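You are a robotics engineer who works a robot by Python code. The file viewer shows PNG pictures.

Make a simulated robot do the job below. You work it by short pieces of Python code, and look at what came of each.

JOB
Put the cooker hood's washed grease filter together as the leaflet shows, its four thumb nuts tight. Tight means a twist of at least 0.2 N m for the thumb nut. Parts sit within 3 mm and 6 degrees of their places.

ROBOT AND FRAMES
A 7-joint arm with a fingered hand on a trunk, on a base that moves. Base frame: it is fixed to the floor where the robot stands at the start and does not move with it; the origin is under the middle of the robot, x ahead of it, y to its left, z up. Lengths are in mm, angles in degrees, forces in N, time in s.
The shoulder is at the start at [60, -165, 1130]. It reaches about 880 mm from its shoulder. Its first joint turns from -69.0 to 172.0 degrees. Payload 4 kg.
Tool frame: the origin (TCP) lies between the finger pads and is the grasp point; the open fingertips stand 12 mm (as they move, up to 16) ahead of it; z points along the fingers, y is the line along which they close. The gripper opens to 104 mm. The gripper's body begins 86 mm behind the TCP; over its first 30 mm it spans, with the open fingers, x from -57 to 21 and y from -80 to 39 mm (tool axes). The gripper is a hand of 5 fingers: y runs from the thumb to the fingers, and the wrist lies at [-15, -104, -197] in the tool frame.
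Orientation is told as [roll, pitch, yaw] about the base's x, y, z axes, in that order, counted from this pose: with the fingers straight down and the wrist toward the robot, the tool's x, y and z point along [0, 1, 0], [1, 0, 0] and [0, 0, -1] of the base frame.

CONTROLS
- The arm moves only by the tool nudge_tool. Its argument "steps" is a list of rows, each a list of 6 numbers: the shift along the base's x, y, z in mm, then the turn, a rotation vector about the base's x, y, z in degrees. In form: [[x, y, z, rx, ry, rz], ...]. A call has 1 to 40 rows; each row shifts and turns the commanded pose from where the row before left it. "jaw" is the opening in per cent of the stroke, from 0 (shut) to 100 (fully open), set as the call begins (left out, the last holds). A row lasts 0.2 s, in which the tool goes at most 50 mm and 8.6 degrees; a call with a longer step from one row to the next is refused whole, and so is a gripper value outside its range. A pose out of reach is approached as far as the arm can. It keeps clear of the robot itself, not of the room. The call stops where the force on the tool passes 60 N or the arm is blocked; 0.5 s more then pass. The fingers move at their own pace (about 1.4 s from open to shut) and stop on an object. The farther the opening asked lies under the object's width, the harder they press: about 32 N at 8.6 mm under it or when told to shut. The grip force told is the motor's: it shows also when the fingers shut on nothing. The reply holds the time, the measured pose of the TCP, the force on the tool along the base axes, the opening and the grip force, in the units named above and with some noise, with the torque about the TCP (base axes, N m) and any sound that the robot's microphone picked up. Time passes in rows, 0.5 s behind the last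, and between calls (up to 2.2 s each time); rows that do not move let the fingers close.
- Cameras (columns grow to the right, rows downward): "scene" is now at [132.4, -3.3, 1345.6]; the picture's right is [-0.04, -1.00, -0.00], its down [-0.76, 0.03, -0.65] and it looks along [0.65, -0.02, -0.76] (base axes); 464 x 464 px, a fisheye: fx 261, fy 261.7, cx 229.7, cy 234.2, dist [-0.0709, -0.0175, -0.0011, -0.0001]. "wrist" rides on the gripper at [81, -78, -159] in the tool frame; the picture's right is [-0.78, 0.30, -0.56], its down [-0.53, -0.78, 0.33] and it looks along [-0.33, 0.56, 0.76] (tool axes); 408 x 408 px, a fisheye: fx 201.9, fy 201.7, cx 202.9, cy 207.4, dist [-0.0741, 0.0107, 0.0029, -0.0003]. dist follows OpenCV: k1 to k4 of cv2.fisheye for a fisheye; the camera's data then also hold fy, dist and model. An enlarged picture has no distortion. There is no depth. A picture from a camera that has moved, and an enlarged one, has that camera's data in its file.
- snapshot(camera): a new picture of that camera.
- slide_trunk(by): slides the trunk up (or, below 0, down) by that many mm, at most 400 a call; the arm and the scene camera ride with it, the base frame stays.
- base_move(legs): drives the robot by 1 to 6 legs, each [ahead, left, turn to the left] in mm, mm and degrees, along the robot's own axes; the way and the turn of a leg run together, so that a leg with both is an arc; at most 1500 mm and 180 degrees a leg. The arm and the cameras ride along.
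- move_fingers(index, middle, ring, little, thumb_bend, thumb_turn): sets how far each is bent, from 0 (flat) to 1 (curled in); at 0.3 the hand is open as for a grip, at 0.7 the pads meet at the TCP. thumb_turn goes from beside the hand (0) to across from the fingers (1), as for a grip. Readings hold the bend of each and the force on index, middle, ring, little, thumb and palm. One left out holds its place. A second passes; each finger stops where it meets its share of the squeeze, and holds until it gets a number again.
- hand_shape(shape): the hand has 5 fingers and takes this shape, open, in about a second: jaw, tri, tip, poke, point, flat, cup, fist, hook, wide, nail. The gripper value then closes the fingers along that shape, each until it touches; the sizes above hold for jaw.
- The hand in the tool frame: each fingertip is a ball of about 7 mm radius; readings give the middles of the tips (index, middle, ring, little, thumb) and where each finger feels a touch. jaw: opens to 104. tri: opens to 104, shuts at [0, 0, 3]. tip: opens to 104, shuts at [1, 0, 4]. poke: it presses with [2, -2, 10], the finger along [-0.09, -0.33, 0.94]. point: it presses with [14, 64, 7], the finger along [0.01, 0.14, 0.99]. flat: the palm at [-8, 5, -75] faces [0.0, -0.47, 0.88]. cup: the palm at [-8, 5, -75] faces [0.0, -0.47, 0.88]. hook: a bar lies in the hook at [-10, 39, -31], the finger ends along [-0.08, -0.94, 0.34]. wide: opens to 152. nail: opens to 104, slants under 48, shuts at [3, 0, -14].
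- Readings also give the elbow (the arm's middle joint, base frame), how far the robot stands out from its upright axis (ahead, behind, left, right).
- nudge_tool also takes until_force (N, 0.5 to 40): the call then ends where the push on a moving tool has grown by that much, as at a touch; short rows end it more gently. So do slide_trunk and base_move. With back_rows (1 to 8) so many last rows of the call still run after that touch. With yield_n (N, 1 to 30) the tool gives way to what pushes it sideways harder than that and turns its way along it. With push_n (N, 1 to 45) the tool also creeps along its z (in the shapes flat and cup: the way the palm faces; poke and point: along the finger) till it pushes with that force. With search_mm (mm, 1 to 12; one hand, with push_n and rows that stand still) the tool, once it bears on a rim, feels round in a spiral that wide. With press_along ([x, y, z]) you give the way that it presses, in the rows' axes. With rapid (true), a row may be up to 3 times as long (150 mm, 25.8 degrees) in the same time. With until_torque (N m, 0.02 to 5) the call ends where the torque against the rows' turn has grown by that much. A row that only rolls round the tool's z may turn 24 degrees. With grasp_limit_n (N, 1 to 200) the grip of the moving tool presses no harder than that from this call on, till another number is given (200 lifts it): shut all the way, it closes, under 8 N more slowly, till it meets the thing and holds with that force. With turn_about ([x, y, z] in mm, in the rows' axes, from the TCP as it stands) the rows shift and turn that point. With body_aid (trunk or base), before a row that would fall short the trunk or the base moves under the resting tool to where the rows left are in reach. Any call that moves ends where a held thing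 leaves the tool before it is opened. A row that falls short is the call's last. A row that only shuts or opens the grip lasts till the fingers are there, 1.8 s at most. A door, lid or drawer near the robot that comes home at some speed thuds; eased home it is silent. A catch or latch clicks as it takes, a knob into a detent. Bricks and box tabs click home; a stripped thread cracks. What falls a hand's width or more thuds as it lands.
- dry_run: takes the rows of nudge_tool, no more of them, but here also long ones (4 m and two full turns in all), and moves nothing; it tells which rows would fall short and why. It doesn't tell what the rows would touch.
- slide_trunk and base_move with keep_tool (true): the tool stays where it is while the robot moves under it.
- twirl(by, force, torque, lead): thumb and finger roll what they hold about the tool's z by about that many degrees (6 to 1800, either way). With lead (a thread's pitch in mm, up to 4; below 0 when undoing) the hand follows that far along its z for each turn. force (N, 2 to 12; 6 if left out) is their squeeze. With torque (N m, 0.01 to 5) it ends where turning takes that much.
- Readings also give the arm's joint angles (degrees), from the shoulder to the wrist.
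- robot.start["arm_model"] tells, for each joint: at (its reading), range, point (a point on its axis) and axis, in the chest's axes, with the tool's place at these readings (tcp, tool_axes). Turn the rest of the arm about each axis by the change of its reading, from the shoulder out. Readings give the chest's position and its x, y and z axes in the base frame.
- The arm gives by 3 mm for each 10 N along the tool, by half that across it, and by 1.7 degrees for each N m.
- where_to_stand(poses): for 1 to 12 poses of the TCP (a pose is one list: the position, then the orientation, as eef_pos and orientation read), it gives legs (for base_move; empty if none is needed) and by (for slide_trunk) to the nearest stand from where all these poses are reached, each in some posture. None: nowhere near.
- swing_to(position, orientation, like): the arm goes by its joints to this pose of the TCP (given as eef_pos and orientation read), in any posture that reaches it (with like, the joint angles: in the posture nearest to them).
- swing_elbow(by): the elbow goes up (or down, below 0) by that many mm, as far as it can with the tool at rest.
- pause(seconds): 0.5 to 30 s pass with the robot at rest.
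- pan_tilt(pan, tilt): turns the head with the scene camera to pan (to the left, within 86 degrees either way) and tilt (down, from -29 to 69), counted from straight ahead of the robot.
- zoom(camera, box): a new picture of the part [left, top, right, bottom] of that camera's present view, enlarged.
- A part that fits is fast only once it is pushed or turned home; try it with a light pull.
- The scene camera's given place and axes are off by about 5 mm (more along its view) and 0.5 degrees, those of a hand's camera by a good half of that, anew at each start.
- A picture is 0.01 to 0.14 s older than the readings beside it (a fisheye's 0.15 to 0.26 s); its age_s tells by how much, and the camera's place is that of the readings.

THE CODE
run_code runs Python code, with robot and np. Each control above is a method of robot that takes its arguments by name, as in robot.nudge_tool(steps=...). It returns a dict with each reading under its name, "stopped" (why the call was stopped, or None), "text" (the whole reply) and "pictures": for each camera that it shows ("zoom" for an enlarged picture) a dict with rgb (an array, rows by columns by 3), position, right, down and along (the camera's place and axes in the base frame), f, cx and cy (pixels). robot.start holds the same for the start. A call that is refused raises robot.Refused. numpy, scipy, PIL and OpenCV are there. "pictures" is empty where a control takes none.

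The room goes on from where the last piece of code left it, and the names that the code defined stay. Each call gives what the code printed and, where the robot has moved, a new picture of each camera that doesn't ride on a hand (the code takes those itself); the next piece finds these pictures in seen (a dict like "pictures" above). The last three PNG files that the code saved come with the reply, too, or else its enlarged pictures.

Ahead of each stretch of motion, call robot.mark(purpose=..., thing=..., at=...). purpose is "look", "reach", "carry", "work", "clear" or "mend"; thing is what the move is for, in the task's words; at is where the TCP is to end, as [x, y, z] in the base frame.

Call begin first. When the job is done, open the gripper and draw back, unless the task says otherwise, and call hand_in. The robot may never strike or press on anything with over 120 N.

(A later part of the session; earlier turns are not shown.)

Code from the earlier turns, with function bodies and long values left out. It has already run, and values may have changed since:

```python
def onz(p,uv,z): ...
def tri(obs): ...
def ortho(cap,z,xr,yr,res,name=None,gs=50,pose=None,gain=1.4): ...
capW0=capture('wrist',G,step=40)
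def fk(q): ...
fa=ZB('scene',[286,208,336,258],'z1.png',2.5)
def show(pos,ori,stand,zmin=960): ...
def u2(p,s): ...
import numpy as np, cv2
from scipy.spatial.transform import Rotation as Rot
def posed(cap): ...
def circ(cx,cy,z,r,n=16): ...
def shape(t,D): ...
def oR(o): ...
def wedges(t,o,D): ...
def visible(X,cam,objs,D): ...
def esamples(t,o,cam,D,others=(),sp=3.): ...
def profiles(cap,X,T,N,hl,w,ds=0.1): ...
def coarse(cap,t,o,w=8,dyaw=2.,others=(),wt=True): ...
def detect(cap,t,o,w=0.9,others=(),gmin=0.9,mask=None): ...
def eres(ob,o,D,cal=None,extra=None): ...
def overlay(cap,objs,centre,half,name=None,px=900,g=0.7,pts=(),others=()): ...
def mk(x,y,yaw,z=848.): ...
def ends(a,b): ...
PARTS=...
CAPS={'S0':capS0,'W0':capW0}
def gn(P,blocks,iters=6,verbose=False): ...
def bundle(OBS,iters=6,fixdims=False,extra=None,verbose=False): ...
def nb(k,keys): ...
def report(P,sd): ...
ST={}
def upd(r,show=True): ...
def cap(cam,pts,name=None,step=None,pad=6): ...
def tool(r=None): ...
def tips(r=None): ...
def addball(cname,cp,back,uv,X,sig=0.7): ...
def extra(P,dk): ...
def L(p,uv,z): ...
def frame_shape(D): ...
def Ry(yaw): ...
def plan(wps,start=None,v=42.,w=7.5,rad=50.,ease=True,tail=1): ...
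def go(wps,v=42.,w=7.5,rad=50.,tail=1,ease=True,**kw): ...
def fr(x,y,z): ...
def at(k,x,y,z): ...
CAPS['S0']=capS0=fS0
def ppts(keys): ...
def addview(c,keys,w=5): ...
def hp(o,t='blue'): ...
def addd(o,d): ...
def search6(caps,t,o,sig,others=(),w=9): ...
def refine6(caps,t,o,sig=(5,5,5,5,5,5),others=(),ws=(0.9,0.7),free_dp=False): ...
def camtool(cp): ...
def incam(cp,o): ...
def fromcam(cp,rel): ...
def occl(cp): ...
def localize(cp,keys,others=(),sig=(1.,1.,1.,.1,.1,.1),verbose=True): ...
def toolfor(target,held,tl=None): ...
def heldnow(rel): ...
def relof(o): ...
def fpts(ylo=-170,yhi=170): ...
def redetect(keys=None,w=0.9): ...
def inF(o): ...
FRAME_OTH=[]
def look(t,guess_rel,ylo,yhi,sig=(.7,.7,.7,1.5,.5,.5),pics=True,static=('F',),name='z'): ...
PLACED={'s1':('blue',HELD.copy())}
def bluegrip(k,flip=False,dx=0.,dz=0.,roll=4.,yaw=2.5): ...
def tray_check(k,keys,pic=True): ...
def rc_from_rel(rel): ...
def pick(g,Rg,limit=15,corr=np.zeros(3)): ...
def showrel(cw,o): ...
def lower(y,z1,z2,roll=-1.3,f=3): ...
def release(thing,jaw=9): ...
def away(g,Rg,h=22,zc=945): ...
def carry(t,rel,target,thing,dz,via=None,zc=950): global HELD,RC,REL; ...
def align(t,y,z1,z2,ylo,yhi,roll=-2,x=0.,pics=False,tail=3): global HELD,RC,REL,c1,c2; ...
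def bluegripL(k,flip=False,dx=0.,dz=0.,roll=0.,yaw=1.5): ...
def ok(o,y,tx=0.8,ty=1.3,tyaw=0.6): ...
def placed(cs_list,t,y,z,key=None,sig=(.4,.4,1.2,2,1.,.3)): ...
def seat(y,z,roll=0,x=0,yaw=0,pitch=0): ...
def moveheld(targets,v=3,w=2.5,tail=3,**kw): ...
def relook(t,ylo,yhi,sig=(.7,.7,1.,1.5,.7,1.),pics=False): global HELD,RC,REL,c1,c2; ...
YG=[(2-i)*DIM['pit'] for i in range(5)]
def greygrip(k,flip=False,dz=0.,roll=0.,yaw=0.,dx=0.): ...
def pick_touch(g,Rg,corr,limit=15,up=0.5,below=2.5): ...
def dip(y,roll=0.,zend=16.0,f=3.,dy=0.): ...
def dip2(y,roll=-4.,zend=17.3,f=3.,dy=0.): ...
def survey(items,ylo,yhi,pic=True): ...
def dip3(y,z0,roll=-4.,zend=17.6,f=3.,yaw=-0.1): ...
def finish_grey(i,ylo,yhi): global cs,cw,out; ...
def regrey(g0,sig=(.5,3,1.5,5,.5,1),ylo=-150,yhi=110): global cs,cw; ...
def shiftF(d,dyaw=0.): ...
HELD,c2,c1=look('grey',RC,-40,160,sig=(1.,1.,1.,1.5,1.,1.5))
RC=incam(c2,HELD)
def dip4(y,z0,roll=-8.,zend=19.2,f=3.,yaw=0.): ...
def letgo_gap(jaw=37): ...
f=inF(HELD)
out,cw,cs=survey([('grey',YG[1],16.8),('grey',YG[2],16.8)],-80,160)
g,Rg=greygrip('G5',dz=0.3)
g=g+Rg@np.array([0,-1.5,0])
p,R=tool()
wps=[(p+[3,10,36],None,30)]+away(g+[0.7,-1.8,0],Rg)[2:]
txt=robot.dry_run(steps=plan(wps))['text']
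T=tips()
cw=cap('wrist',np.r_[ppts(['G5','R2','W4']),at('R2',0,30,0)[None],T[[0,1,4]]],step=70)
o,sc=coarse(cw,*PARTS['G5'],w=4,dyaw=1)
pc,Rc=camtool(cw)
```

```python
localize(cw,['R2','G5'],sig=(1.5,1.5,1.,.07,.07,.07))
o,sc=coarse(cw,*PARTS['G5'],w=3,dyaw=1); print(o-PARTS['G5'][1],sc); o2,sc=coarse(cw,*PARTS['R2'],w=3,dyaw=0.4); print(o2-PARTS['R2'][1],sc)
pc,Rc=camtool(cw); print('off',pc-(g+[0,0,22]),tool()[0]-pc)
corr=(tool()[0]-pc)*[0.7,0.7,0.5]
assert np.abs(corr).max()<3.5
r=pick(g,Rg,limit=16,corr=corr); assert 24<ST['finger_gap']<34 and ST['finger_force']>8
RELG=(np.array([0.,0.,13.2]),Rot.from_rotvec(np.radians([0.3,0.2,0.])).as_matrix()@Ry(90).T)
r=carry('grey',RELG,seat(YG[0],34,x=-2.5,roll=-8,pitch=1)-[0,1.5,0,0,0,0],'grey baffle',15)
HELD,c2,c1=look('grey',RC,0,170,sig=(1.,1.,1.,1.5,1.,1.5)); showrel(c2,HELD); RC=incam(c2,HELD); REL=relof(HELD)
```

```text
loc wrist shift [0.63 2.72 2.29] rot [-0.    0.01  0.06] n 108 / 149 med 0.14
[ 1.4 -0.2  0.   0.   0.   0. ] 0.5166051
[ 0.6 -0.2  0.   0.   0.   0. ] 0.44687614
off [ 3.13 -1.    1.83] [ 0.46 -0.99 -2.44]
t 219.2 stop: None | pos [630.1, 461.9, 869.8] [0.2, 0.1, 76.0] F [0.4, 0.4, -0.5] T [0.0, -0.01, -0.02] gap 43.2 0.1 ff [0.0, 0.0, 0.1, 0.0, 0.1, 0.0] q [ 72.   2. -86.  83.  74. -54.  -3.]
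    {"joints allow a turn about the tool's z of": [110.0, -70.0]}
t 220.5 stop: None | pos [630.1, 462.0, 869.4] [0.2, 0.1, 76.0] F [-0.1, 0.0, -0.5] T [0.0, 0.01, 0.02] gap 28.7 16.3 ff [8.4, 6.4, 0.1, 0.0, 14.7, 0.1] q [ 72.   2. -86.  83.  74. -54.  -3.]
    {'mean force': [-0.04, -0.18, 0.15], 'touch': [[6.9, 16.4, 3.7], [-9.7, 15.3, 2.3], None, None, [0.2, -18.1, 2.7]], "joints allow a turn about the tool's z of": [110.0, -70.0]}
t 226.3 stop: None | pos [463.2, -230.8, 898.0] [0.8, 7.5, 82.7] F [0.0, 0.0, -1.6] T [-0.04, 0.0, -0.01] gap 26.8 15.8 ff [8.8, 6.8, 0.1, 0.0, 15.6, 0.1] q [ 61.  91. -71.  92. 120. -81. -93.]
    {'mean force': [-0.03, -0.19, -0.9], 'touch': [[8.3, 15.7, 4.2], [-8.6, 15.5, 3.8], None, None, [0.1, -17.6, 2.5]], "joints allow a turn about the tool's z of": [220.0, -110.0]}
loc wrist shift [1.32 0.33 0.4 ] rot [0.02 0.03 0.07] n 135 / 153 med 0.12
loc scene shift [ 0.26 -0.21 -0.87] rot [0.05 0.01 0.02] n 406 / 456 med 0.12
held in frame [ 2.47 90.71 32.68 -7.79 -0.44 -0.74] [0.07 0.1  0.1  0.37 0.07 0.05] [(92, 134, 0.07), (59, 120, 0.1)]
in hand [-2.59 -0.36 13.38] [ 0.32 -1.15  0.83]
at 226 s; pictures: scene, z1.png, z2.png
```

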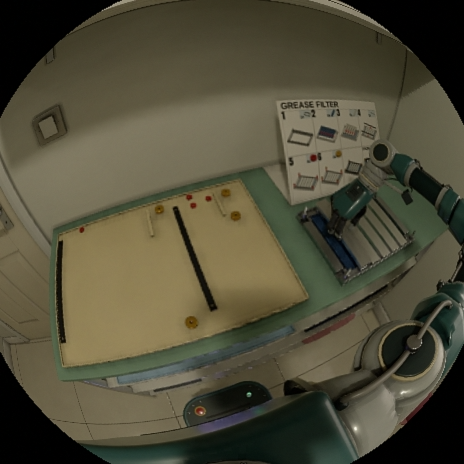

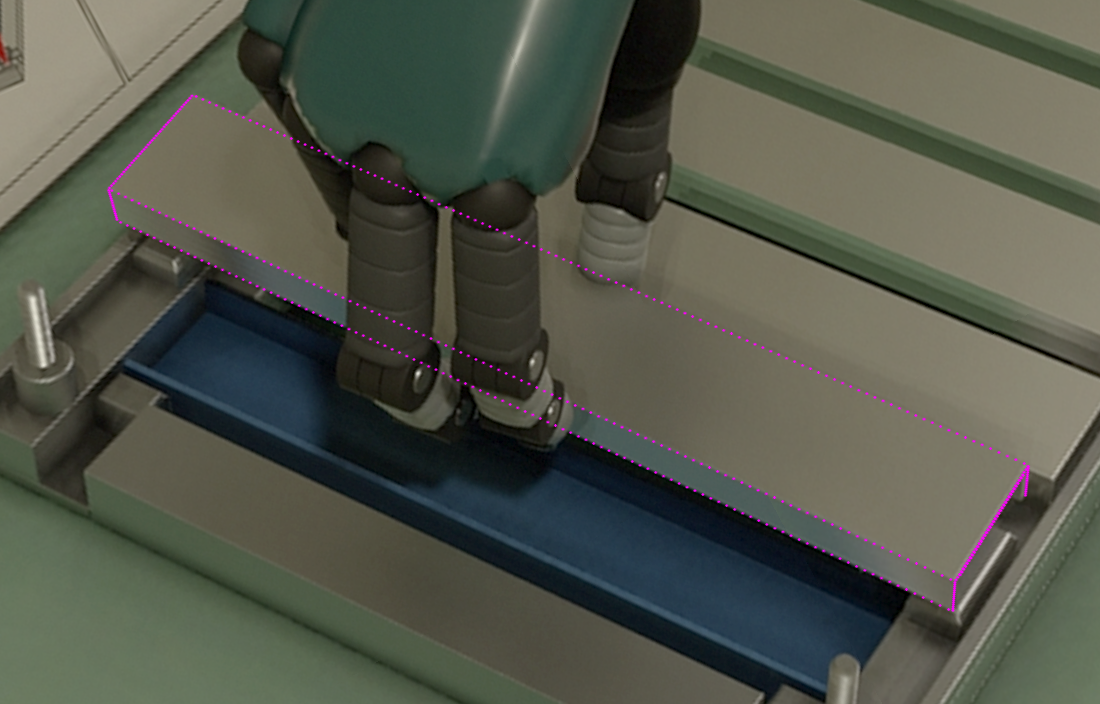

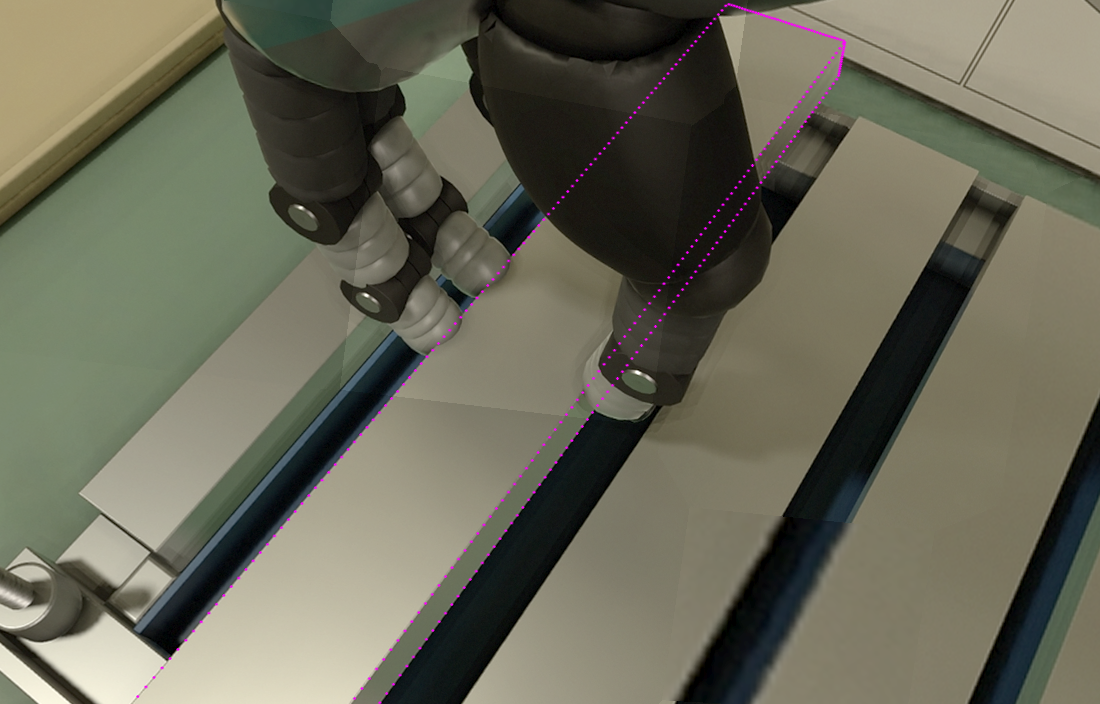

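```python
moveheld([seat(YG[0]+0.1,31,roll=-8,x=-0.6,pitch=1)],v=2.,tail=3)
relook('grey',0,170)
f=inF(HELD)
if abs(f[1]-YG[0])<1.5 and abs(f[5])<0.6:
    y=YG[0]+0.1
    moveheld([seat(y,f[2]-0.5,roll=-8,x=-0.5,pitch=1),seat(y,24.8,roll=-8,x=-0.5,pitch=1),seat(y,24.5,roll=-8,x=0.6,pitch=1),seat(y,21.3,roll=-8,x=0.5,pitch=0.1),seat(y,19.0,roll=-7.5,x=0.3,pitch=-0.1)],v=[2,1.8,0.7,1.5,1.2],tail=2,until_force=3)
    relook('grey',0,170,sig=(.7,.7,1.5,1.5,1.,.7))
```

```text
t 227.5 stop: None | pos [460.5, -228.2, 897.7] [2.3, 7.9, 84.1] F [-0.2, -0.7, -0.9] T [0.01, 0.05, 0.02] gap 26.8 16.2 ff [8.8, 6.8, 0.0, 0.0, 15.7, 0.0] q [ 61.  90. -71.  92. 119. -82. -93.]
    {'mean force': [-0.17, 0.13, -0.27], 'touch': [[10.0, 15.7, 4.0], [-8.7, 16.2, 4.8], None, None, [0.1, -18.3, 3.8]], "joints allow a turn about the tool's z of": [190.0, -110.0]}
loc wrist shift [ 0.35 -0.45  0.42] rot [ 0.   -0.01  0.02] n 130 / 147 med 0.11
loc scene shift [ 0.14 -0.14 -0.79] rot [0.06 0.   0.02] n 403 / 454 med 0.12
held in frame [-0.49 92.16 31.19 -8.58  1.38  1.56] [0.06 0.09 0.1  0.36 0.07 0.05] [(92, 134, 0.07), (59, 120, 0.05)]
in hand [-3.02 -0.35 13.15] [ 0.61 -0.98 -0.45]
at 227 s; pictures: scene, z1.png
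```

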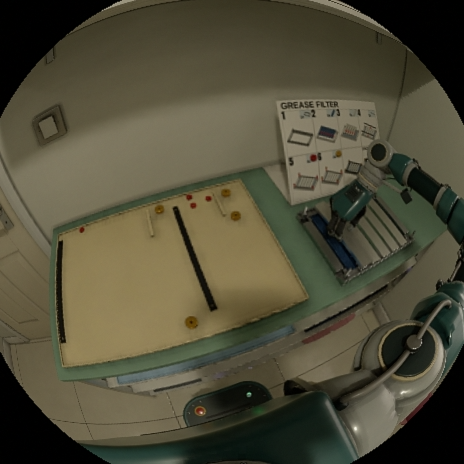

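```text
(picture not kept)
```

```python
moveheld([seat(YG[0]+0.1,30.5,roll=-8.3,x=-0.5,pitch=1.2,yaw=0.05)],v=2.,w=0.9,tail=3)
relook('grey',0,170)
f=inF(HELD)
if abs(f[1]-YG[0])<1.5 and abs(f[5])<0.6:
    y=YG[0]+0.1
    moveheld([seat(y,f[2]-0.5,roll=-8,x=-0.5,pitch=1),seat(y,24.8,roll=-8,x=-0.5,pitch=1),seat(y,24.5,roll=-8,x=0.6,pitch=1),seat(y,21.3,roll=-8,x=0.5,pitch=0.1),seat(y,19.0,roll=-7.5,x=0.3,pitch=-0.1)],v=[2,1.8,0.7,1.5,1.2],tail=2,until_force=3)
    relook('grey',0,170,sig=(.7,.7,1.5,1.5,1.,.7))
```

```text
t 228.5 stop: None | pos [460.1, -229.2, 896.3] [2.3, 7.5, 82.2] F [0.9, -0.8, 0.2] T [0.01, 0.0, -0.02] gap 26.8 15.7 ff [8.8, 6.9, 0.0, 0.0, 15.7, 0.0] q [ 61.  91. -71.  92. 120. -81. -92.]
    {'mean force': [-0.41, 0.12, -0.77], 'touch': [[9.2, 16.2, 4.6], [-9.2, 16.4, 4.1], None, None, [0.6, -18.2, 3.4]], "joints allow a turn about the tool's z of": [190.0, -110.0]}
loc wrist shift [ 1.5   1.51 -0.66] rot [0.05 0.   0.08] n 133 / 146 med 0.13
loc scene shift [ 0.22  0.04 -0.81] rot [0.06 0.01 0.02] n 402 / 458 med 0.11
held in frame [-0.84 91.62 30.03 -7.91  1.37 -0.17] [0.07 0.09 0.1  0.37 0.07 0.05] [(92, 134, 0.08), (59, 120, 0.1)]
in hand [-3.06 -0.07 13.64] [ 0.53 -1.   -0.51]
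t 231.4 stop: None | pos [462.6, -228.4, 884.9] [0.7, 6.9, 82.1] F [-0.7, 0.3, 0.8] T [-0.01, 0.04, -0.01] gap 26.8 15.8 ff [8.9, 6.7, 0.1, 0.0, 15.8, 0.0] q [ 59.  91. -72.  92. 121. -79. -94.]
    {'mean force': [-0.15, 0.11, -0.54], 'touch': [[8.8, 15.6, 3.1], [-7.8, 15.4, 4.2], None, None, [0.5, -18.1, 3.4]], "joints allow a turn about the tool's z of": [70.0, -110.0]}
loc wrist shift [-0.04 -0.17  1.  ] rot [-0.02  0.    0.08] n 134 / 142 med 0.14
loc scene shift [ 0.19 -0.09 -0.83] rot [0.06 0.01 0.02] n 391 / 432 med 0.11
held in frame [ 0.83 91.11 19.34 -7.79 -0.02  0.04] [0.06 0.09 0.1  0.33 0.07 0.05] [(100, 132, 0.08), (60, 120, 0.13)]
in hand [-3.07  0.37 14.38] [ 0.84 -0.73 -0.59]
at 231 s; pictures: scene, z1.png
```

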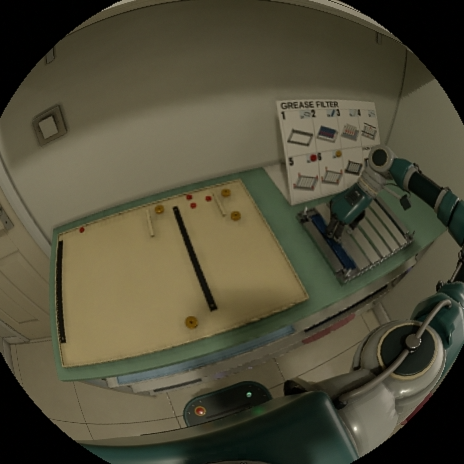

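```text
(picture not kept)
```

```python
letgo_gap()
out,cw,cs=survey([('grey',YG[0],16.8),('grey',YG[1],16.8),('grey',YG[2],16.8)],-60,170)
```

```text
t 233.3 stop: None | pos [461.5, -228.5, 884.7] [0.7, 6.9, 82.1] F [0.6, 1.2, 0.5] T [-0.03, -0.03, 0.01] gap 40.5 0.0 ff [0.0, 0.0, 0.0, 0.0, 1.4, 0.0] q [ 59.  91. -72.  92. 121. -78. -94.]
    {'mean force': [0.4, 1.42, 0.65], 'touch': [None, None, None, None, [3.7, -32.8, 9.6]], "joints allow a turn about the tool's z of": [70.0, -110.0]}
t 235.0 stop: None | pos [460.8, -229.8, 914.5] [0.7, 6.9, 82.2] F [0.0, 0.1, 0.0] T [-0.02, 0.0, -0.02] gap 38.4 0.0 ff [0.1, 0.1, 0.1, 0.0, 0.0, 0.1] q [ 61.  92. -69.  93. 121. -83. -92.]
    {"joints allow a turn about the tool's z of": [190.0, -110.0]}
loc wrist shift [0.88 1.27 0.24] rot [-0.01  0.1   0.04] n 202 / 222 med 0.16
loc scene shift [ 0.91  0.02 -0.78] rot [0.03 0.05 0.04] n 396 / 449 med 0.1
placed [ 0.7  91.77 16.94 -0.53  0.07 -0.17] [0.07 0.08 0.09 0.28 0.07 0.05] [(62, 116, 0.06), (106, 131, 0.11)]
placed [ 0.49 45.35 16.75 -0.42  0.06  0.01] [0.07 0.08 0.11 0.32 0.08 0.05] [(60, 83, 0.06), (88, 131, 0.08)]
placed [-0.21 -0.44 16.67 -0.19  0.18  0.02] [0.07 0.06 0.11 0.28 0.06 0.04] [(114, 114, 0.1), (80, 130, 0.16)]
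at 235 s; pictures: scene, z1.png
```

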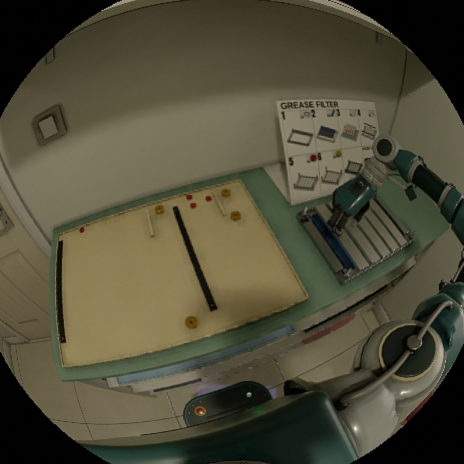

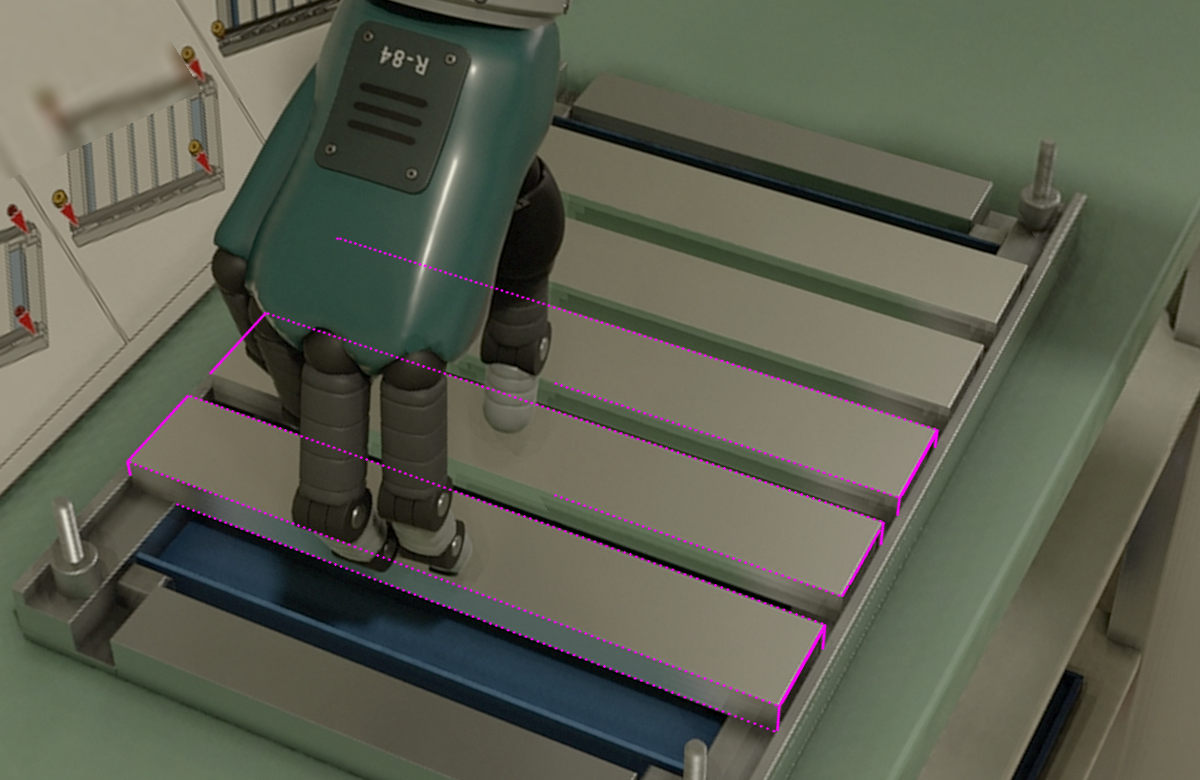

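```python
PLACED['g1']=('grey',out[0].copy()); FRAME_OTH.append(PLACED['g1'])
S5=CAPS['S5']; b5=dict(S5['base'],**posed(S5)); b0=dict(capS0['base'],**posed(capS0))
c=onz(dict(fa,**posed(capS0)),u2((214,236),2.5),852); c2_=onz(dict(fa,**posed(capS0)),u2((1160,306),2.5),852); print('leaflet foot',inF(np.r_[c,0,0,0])[:3],inF(np.r_[c2_,0,0,0])[:3])
X,e=tri([(b5,(278.2,100)),(dict(capW0['base'],**posed(capW0)),(339,156.5))]); print('leaflet top left',inF(np.r_[X,0,0,0])[:3],e)
W1c=CAPS['W1']
ortho(W1c,856.4,(620,780),(470,540),0.15,'z1.png',gs=10,pose=posed(W1c))
g,Rg=at('R1',0,0,11),Ry(83)
p,R=tool(); wps=[(p+[3,10,36],None,30)]+away(g,Rg)[2:]
for sx in (1,-1):
    pt=fr(sx*102.35,0,40); Rt=Ry(-7.4)
    rows=plan(wps+[(g,Rg,1),(g+[0,0,100],Rg),(pt+[0,0,60],Rt),(pt,Rt)],v=100,w=20)
    print(len(rows),robot.dry_run(steps=rows)['text'][:330]); show(pt,[0,0,-7.4],(145,254,-7,1167))
```

```text
leaflet foot [161.3 153.9   0. ] [158.35   4.54   0.  ]
leaflet top left [313.12 145.56 264.56] [1.82 1.82]
13 every row is in reach
fingertips at the last pose, as now bent (base frame): [[580.0, -328.0, 888.0], [578.0, -346.0, 888.0], [544.0, -357.0, 949.0], [541.0, -368.0, 955.0], [527.0, -330.0, 889.0]]
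[ 554.11 -334.09  892.  ] [0, 0, -7.4] d=502
     40 [  7.  51.  27.  88.  57. -80. -18.] 35 [ 192. -190.  963.]
     60 [ -3.  63.  20.  88.  69. -68. -11.] 47 [ 157. -223. 1020.]
     80 [-15.  76.  17.  88.  81. -54.  -7.] 51 [ 141. -246. 1089.]
     180 [ 136.   40.  146.   88. -108.  -29. -114.] 1 [ 340. -165. 1338.]
14 every row is in reach
fingertips at the last pose, as now bent (base frame): [[378.0, -302.0, 888.0], [375.0, -320.0, 888.0], [341.0, -331.0, 949.0], [338.0, -342.0, 955.0], [324.0, -304.0, 889.0]]
[ 351.11 -307.77  892.  ] [0, 0, -7.4] d=405
     60 [-46.  43.  66. 111.  78. -74. -22.] 20 [ -11. -140.  997.]
     180 [ 163.   45.  113.  111. -102.  -36. -145.] 7 [ 225. -178. 1381.]
at 235 s; pictures: scene, z1.png
```

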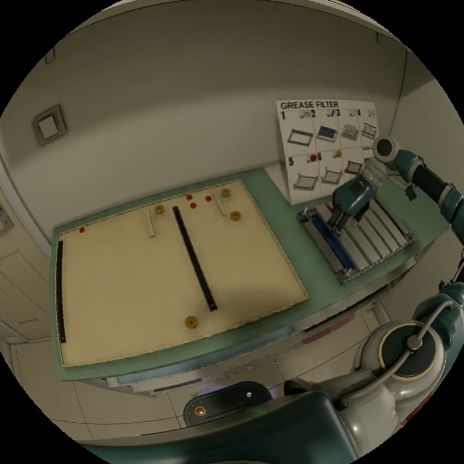

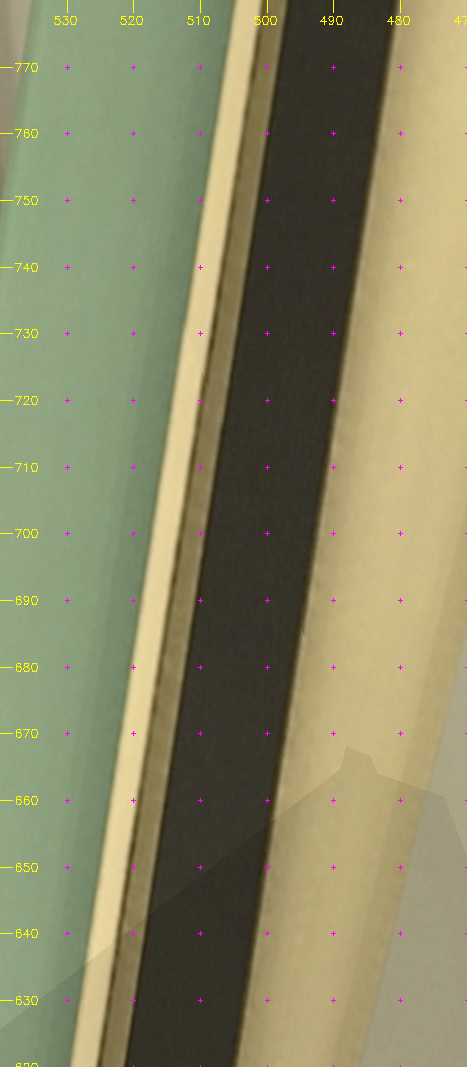

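```python
g,Rg=at('R1',0,0,11.3),Ry(PARTS['R1'][1][5]+90)
robot.mark(purpose='reach',thing='bar',at=g.round(1).tolist())
p,R=tool(); wps=[(p+[3,10,30],None,30)]+away(g+[0.7,-1.8,0],Rg)[2:]
r=go(wps,tail=2,jaw=25); print(r['fingertips'])
cw,pc,Rc=tray_check('R1',['N1','N4','N2'])
print('off',pc-(g+[0,0,22]))
```

```text
t 237.9 stop: None | pos [622.6, 123.5, 890.6] [0.0, 0.3, 82.7] F [-0.2, -0.5, 0.2] T [-0.01, -0.01, -0.01] gap 25.5 0.1 ff [0.0, 0.0, 0.0, 0.0, 0.0, 0.0] q [ 71.  50. -77. 102. 102. -62. -45.]
    {'mean force': [0.08, -0.04, -0.33], "joints allow a turn about the tool's z of": [180.0, -150.0]}
[[9.3, 19.0, 4.0], [-8.7, 19.5, 5.2], [-24.4, -7.1, -55.9], [-36.0, -7.8, -62.4], [-0.3, -20.9, 3.0]]
loc wrist shift [0.56 1.79 0.37] rot [-0.02  0.04  0.06] n 182 / 184 med 0.13
tool by camera [622.13 124.63 889.94] reading [622.6 123.5 890.6]
off [-0.25  0.55  0.23]
at 238 s; pictures: scene, z1.png
```

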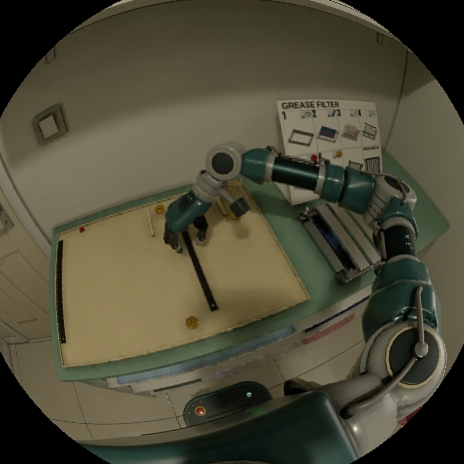

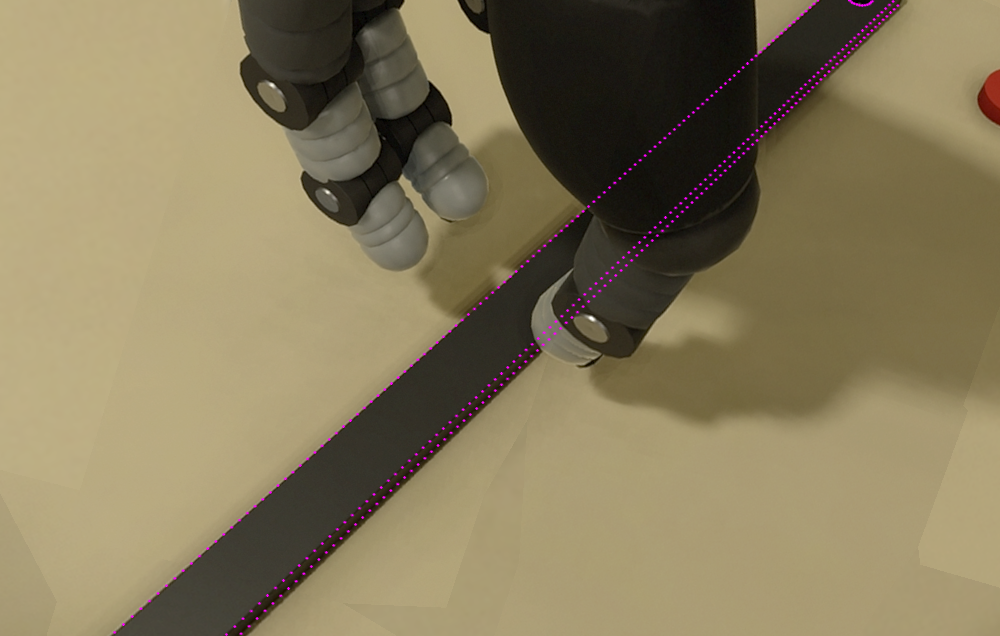

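```python
corr=(tool()[0]-pc)*[0.7,0.7,0.5]
def pick_flat(g,Rg,corr,limit=12,push=3):
    a=(g+corr+[0,0,3],Rg); b=(g+corr-[0,0,3],Rg)
    r=upd(robot.nudge_tool(steps=plan([a],v=5,ease=False,tail=0)+plan([b],start=a,v=1.5,ease=False,tail=0),until_force=3)); print(r['fingertips'])
    r=upd(robot.nudge_tool(steps=[[0]*6]*3,jaw=0,grasp_limit_n=limit,push_n=push)); print(r['fingertips'])
pick_flat(g,Rg,corr)
```

```text
t 240.3 stop: stopped in row 9: the force on the tool changed by as much as was asked; the commanded pose now lies on the row's line, as far along as the tool got | pos [622.9, 121.9, 867.5] [0.0, 0.1, 83.2] F [0.2, 0.4, 1.2] T [-0.04, 0.01, -0.01] gap 26.2 0.0 ff [0.4, 0.0, 0.1, 0.0, 1.3, 0.1] q [ 68.  49. -78. 100. 101. -61. -47.]
    {'touch': [None, None, None, None, [4.3, -24.2, 11.9]], "joints allow a turn about the tool's z of": [180.0, -150.0], 'stopped in row 9': "the force on the tool changed by as much as was asked; the commanded pose now lies on the row's line, as far along as the tool got"}
[[8.0, 19.9, 4.3], [-8.7, 19.5, 5.2], [-24.4, -7.1, -55.9], [-36.0, -7.8, -62.4], [-0.3, -20.9, 3.0]]
t 242.2 stop: None | pos [623.4, 122.6, 870.1] [-0.1, -0.4, 83.2] F [-0.4, 1.0, 4.9] T [-0.01, -0.01, -0.01] gap 9.2 6.4 ff [1.9, 2.4, 0.1, 0.0, 6.6, 0.1] q [ 68.  49. -77. 101. 102. -61. -48.]
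    {'mean force': [-0.09, -0.67, 3.95], 'touch': [[7.8, 5.0, 9.6], [-6.5, 5.6, 9.3], None, None, [-2.4, -9.7, 9.6]], "joints allow a turn about the tool's z of": [180.0, -150.0]}
[[7.4, 7.7, 3.5], [-8.2, 8.7, 2.8], [-24.3, -6.7, -59.1], [-36.9, -7.6, -65.8], [-0.3, -8.8, 2.0]]
at 242 s; pictures: scene
```

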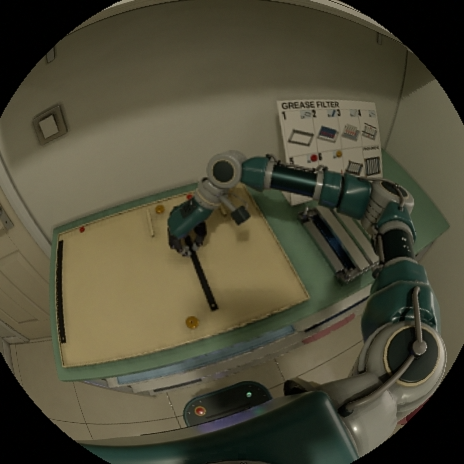

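```python
T=tips(); cw=cap('wrist',np.r_[ppts(['R1','N1']),T[[0,1,4]]],step=70); cs=cap('scene',np.r_[ppts(['R1','N1']),T[[0,1,4]]],step=50,pad=10)
localize(cs,['N1','N4'],sig=(.5,.5,.5,.05,.05,.05))
o,sc=coarse(cs,*PARTS['R1'],w=5,dyaw=3); print(o-PARTS['R1'][1],sc)
overlay(cw,[],tool()[0]-[0,0,8],(40,32),'z1.png',1000); overlay(cs,[],tool()[0]-[0,0,8],(40,32),'z2.png',1000);
```

```text
loc scene shift [-0.14 -0.07 -0.03] rot [-0.01  0.01 -0.01] n 55 / 54 med 0.18
[ 0.2 -1.   0.   0.   0.  -0.2] 0.5705057
at 242 s; pictures: z1.png, z2.png
```

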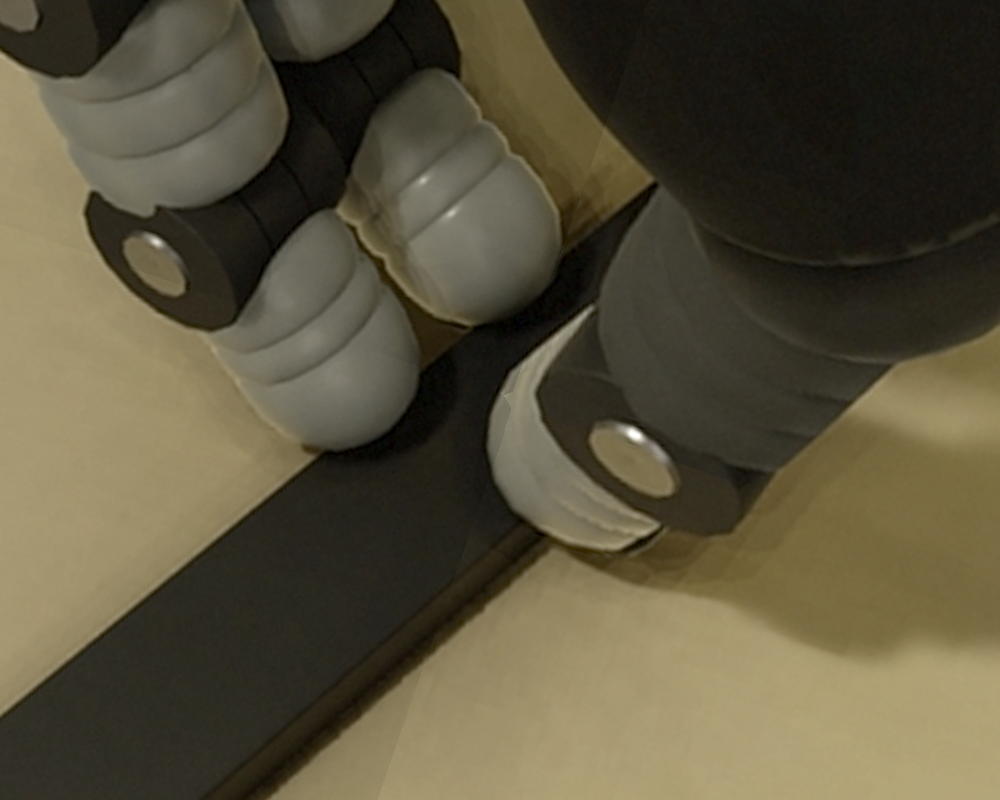

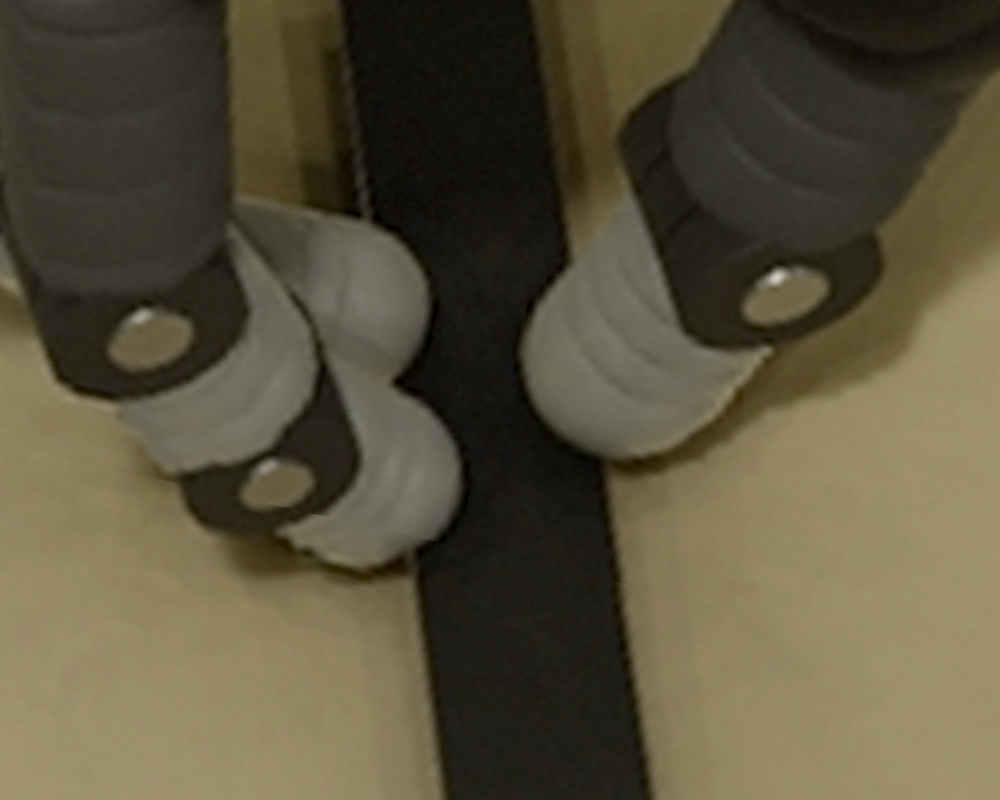

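```python
PARTS['R1']=('bar',o)
robot.mark(purpose='mend',thing='bar',at=(tool()[0]+[0,0,22]).round(1).tolist())
r=upd(robot.nudge_tool(steps=[[0,0,1,0,0,0],[0,0,4,0,0,0],[0,0,9,0,0,0],[0,0,8,0,0,0]],jaw=24))
r=upd(robot.hand_shape(shape='nail')); print(r['fingertips'])
r=upd(robot.nudge_tool(steps=[[0]*6]*3,jaw=27)); print(r['fingertips'],r['bend'])
T=tips(); cw=cap('wrist',np.r_[ppts(['R1','N1']),T[[0,1,4]]],step=70); cs=cap('scene',np.r_[ppts(['R1','N1']),T[[0,1,4]]],step=50,pad=12)
overlay(cw,[PARTS['R1']],T[[0,4]].mean(0),(55,45),'z1.png',1000,pts=[(t,7) for t in T]); overlay(cs,[PARTS['R1']],T[[0,4]].mean(0),(55,45),'z2.png',1000,pts=[(t,7) for t in T]);
```

```text
t 243.4 stop: None | pos [621.3, 122.8, 889.0] [-0.1, -0.3, 83.2] F [-0.5, -0.3, 0.1] T [0.01, 0.0, 0.0] gap 24.2 0.1 ff [0.1, 0.0, 0.0, 0.1, 0.0, 0.0] q [ 70.  50. -76. 102. 102. -63. -46.]
    {"joints allow a turn about the tool's z of": [180.0, -150.0]}
t 244.3 stop: None | pos [621.4, 122.8, 888.7] [0.0, -0.3, 83.2] F [0.3, -0.1, -0.4] T [-0.01, 0.01, 0.0] gap 96.5 0.1 ff [0.1, 0.0, 0.0, 0.1, 0.1, 0.1] q [ 70.  50. -76. 102. 102. -63. -46.]
[[-0.1, 56.3, 3.2], [-8.5, -4.2, -42.5], [-24.8, -7.9, -55.4], [-37.4, -8.1, -61.7], [0.4, -57.9, 2.0]]
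t 246.7 stop: None | pos [621.4, 122.8, 888.6] [0.0, -0.3, 83.2] F [-0.1, 0.5, 0.0] T [0.01, 0.01, 0.03] gap 27.9 0.0 ff [0.0, 0.0, 0.0, 0.0, 0.0, 0.0] q [ 70.  50. -76. 102. 102. -63. -46.]
    {'mean force': [-0.07, -0.01, -0.2], "joints allow a turn about the tool's z of": [180.0, -150.0]}
[[2.3, 21.8, -12.6], [-9.3, -3.8, -46.8], [-24.8, -7.9, -55.4], [-36.2, -7.6, -61.6], [3.0, -22.4, -13.8]] [0.7, 0.93, 0.95, 0.96, 0.5, 1.0]
at 247 s; pictures: scene, z1.png, z2.png
```

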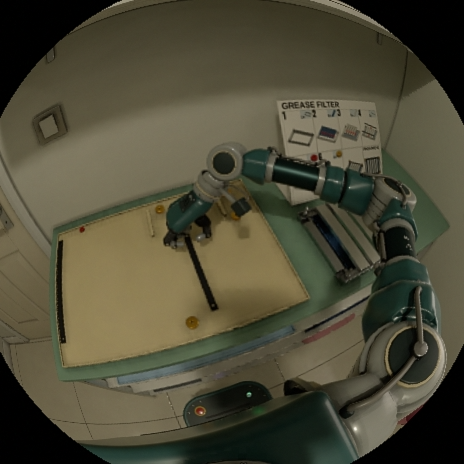

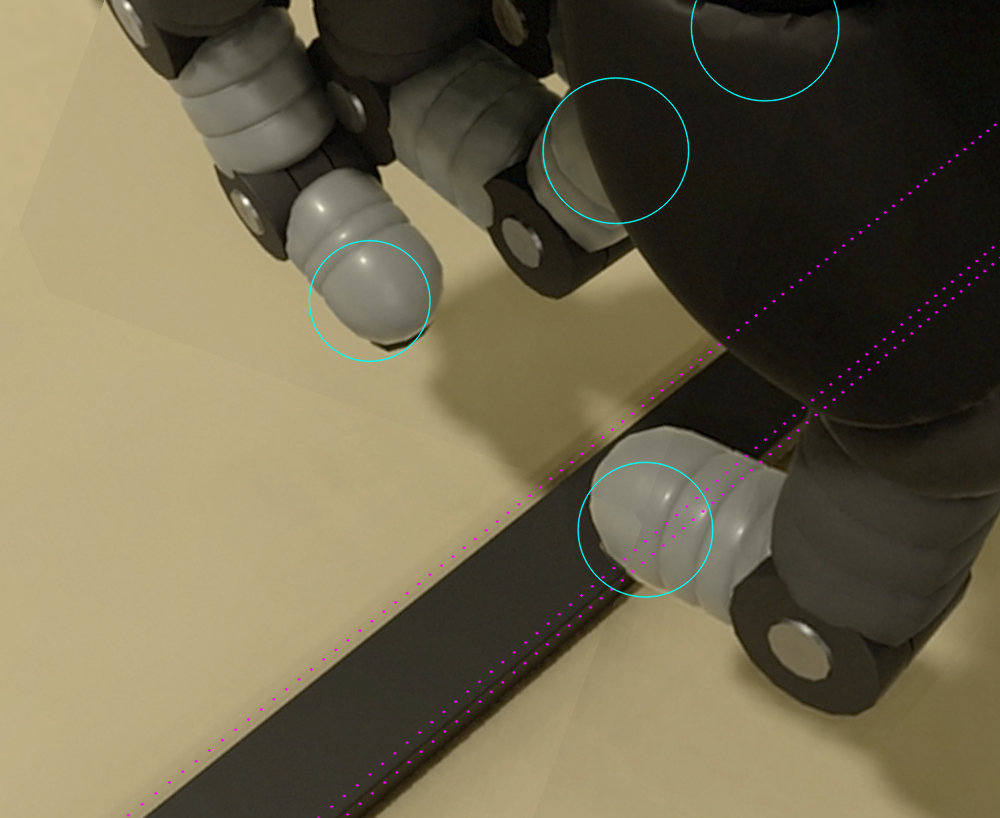

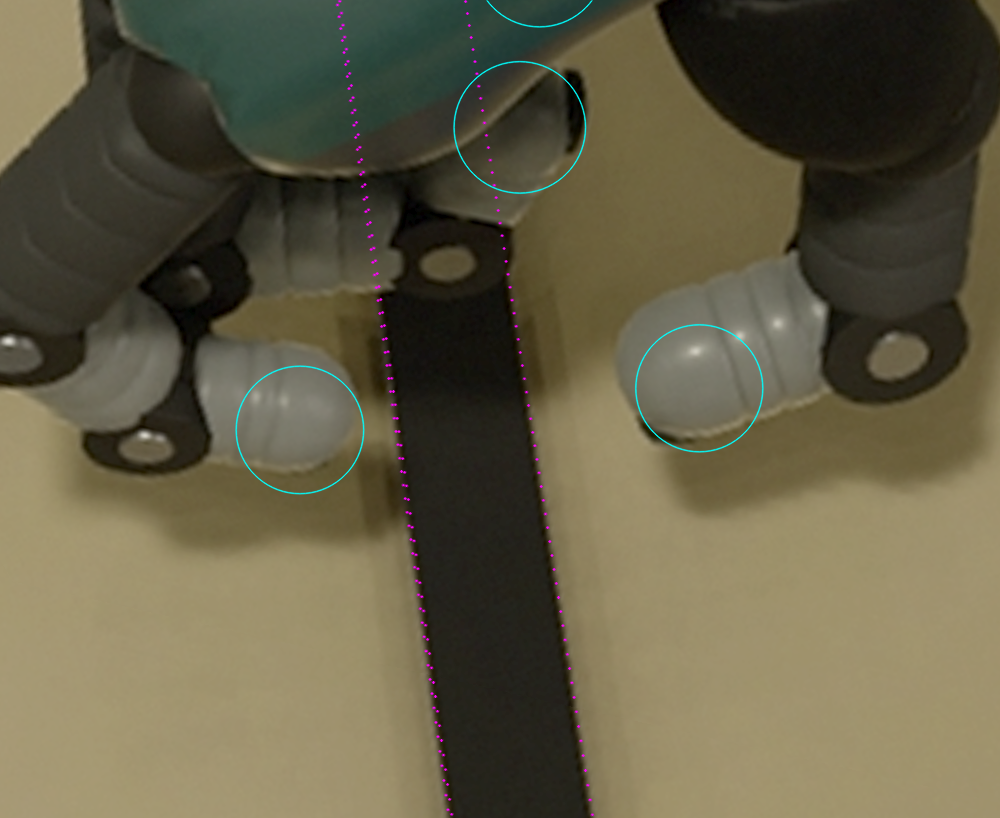

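```python
import inspect
from PIL import Image
r=robot.snapshot(camera='wrist'); Image.fromarray(r['pictures']['wrist']['rgb']).resize((816,816),Image.LANCZOS).save('a1.png')
r=robot.snapshot(camera='scene'); Image.fromarray(r['pictures']['scene']['rgb']).resize((928,928),Image.LANCZOS).save('a2.png')
import dis
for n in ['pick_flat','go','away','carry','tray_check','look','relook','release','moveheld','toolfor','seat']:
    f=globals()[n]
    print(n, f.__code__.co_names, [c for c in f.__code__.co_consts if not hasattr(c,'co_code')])
```

```text
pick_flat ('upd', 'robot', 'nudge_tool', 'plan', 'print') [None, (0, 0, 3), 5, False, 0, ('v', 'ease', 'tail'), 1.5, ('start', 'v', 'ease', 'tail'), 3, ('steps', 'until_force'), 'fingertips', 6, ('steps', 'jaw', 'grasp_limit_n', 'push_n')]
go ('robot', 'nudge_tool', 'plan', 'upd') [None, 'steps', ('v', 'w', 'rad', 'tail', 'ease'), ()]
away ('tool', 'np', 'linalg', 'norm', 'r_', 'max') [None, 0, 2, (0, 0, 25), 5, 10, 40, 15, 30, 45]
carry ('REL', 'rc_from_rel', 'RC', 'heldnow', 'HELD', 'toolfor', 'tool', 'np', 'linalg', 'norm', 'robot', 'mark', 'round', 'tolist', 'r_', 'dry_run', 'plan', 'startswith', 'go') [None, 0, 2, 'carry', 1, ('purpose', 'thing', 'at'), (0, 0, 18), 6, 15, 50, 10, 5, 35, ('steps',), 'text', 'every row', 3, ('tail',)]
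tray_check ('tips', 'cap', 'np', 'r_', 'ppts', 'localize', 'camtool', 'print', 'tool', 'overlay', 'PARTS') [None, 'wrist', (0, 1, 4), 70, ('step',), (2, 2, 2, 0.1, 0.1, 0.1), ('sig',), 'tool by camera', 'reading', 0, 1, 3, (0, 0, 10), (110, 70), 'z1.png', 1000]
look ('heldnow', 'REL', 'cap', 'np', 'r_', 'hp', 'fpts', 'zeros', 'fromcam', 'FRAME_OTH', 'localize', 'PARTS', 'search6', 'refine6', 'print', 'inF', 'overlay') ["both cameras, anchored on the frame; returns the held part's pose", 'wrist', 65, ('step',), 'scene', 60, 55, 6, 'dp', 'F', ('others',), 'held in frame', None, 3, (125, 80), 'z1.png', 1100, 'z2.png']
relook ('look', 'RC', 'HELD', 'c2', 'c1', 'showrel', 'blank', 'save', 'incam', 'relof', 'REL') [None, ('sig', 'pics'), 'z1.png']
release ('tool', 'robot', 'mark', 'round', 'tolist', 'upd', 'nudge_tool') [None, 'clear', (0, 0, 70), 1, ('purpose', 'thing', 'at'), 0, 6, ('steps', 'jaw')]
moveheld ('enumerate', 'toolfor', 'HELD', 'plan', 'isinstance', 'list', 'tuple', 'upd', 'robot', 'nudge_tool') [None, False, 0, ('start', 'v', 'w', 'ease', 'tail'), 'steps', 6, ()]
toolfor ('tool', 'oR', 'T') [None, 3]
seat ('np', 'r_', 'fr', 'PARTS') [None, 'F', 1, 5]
at 247 s; pictures: a1.png, a2.png
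```

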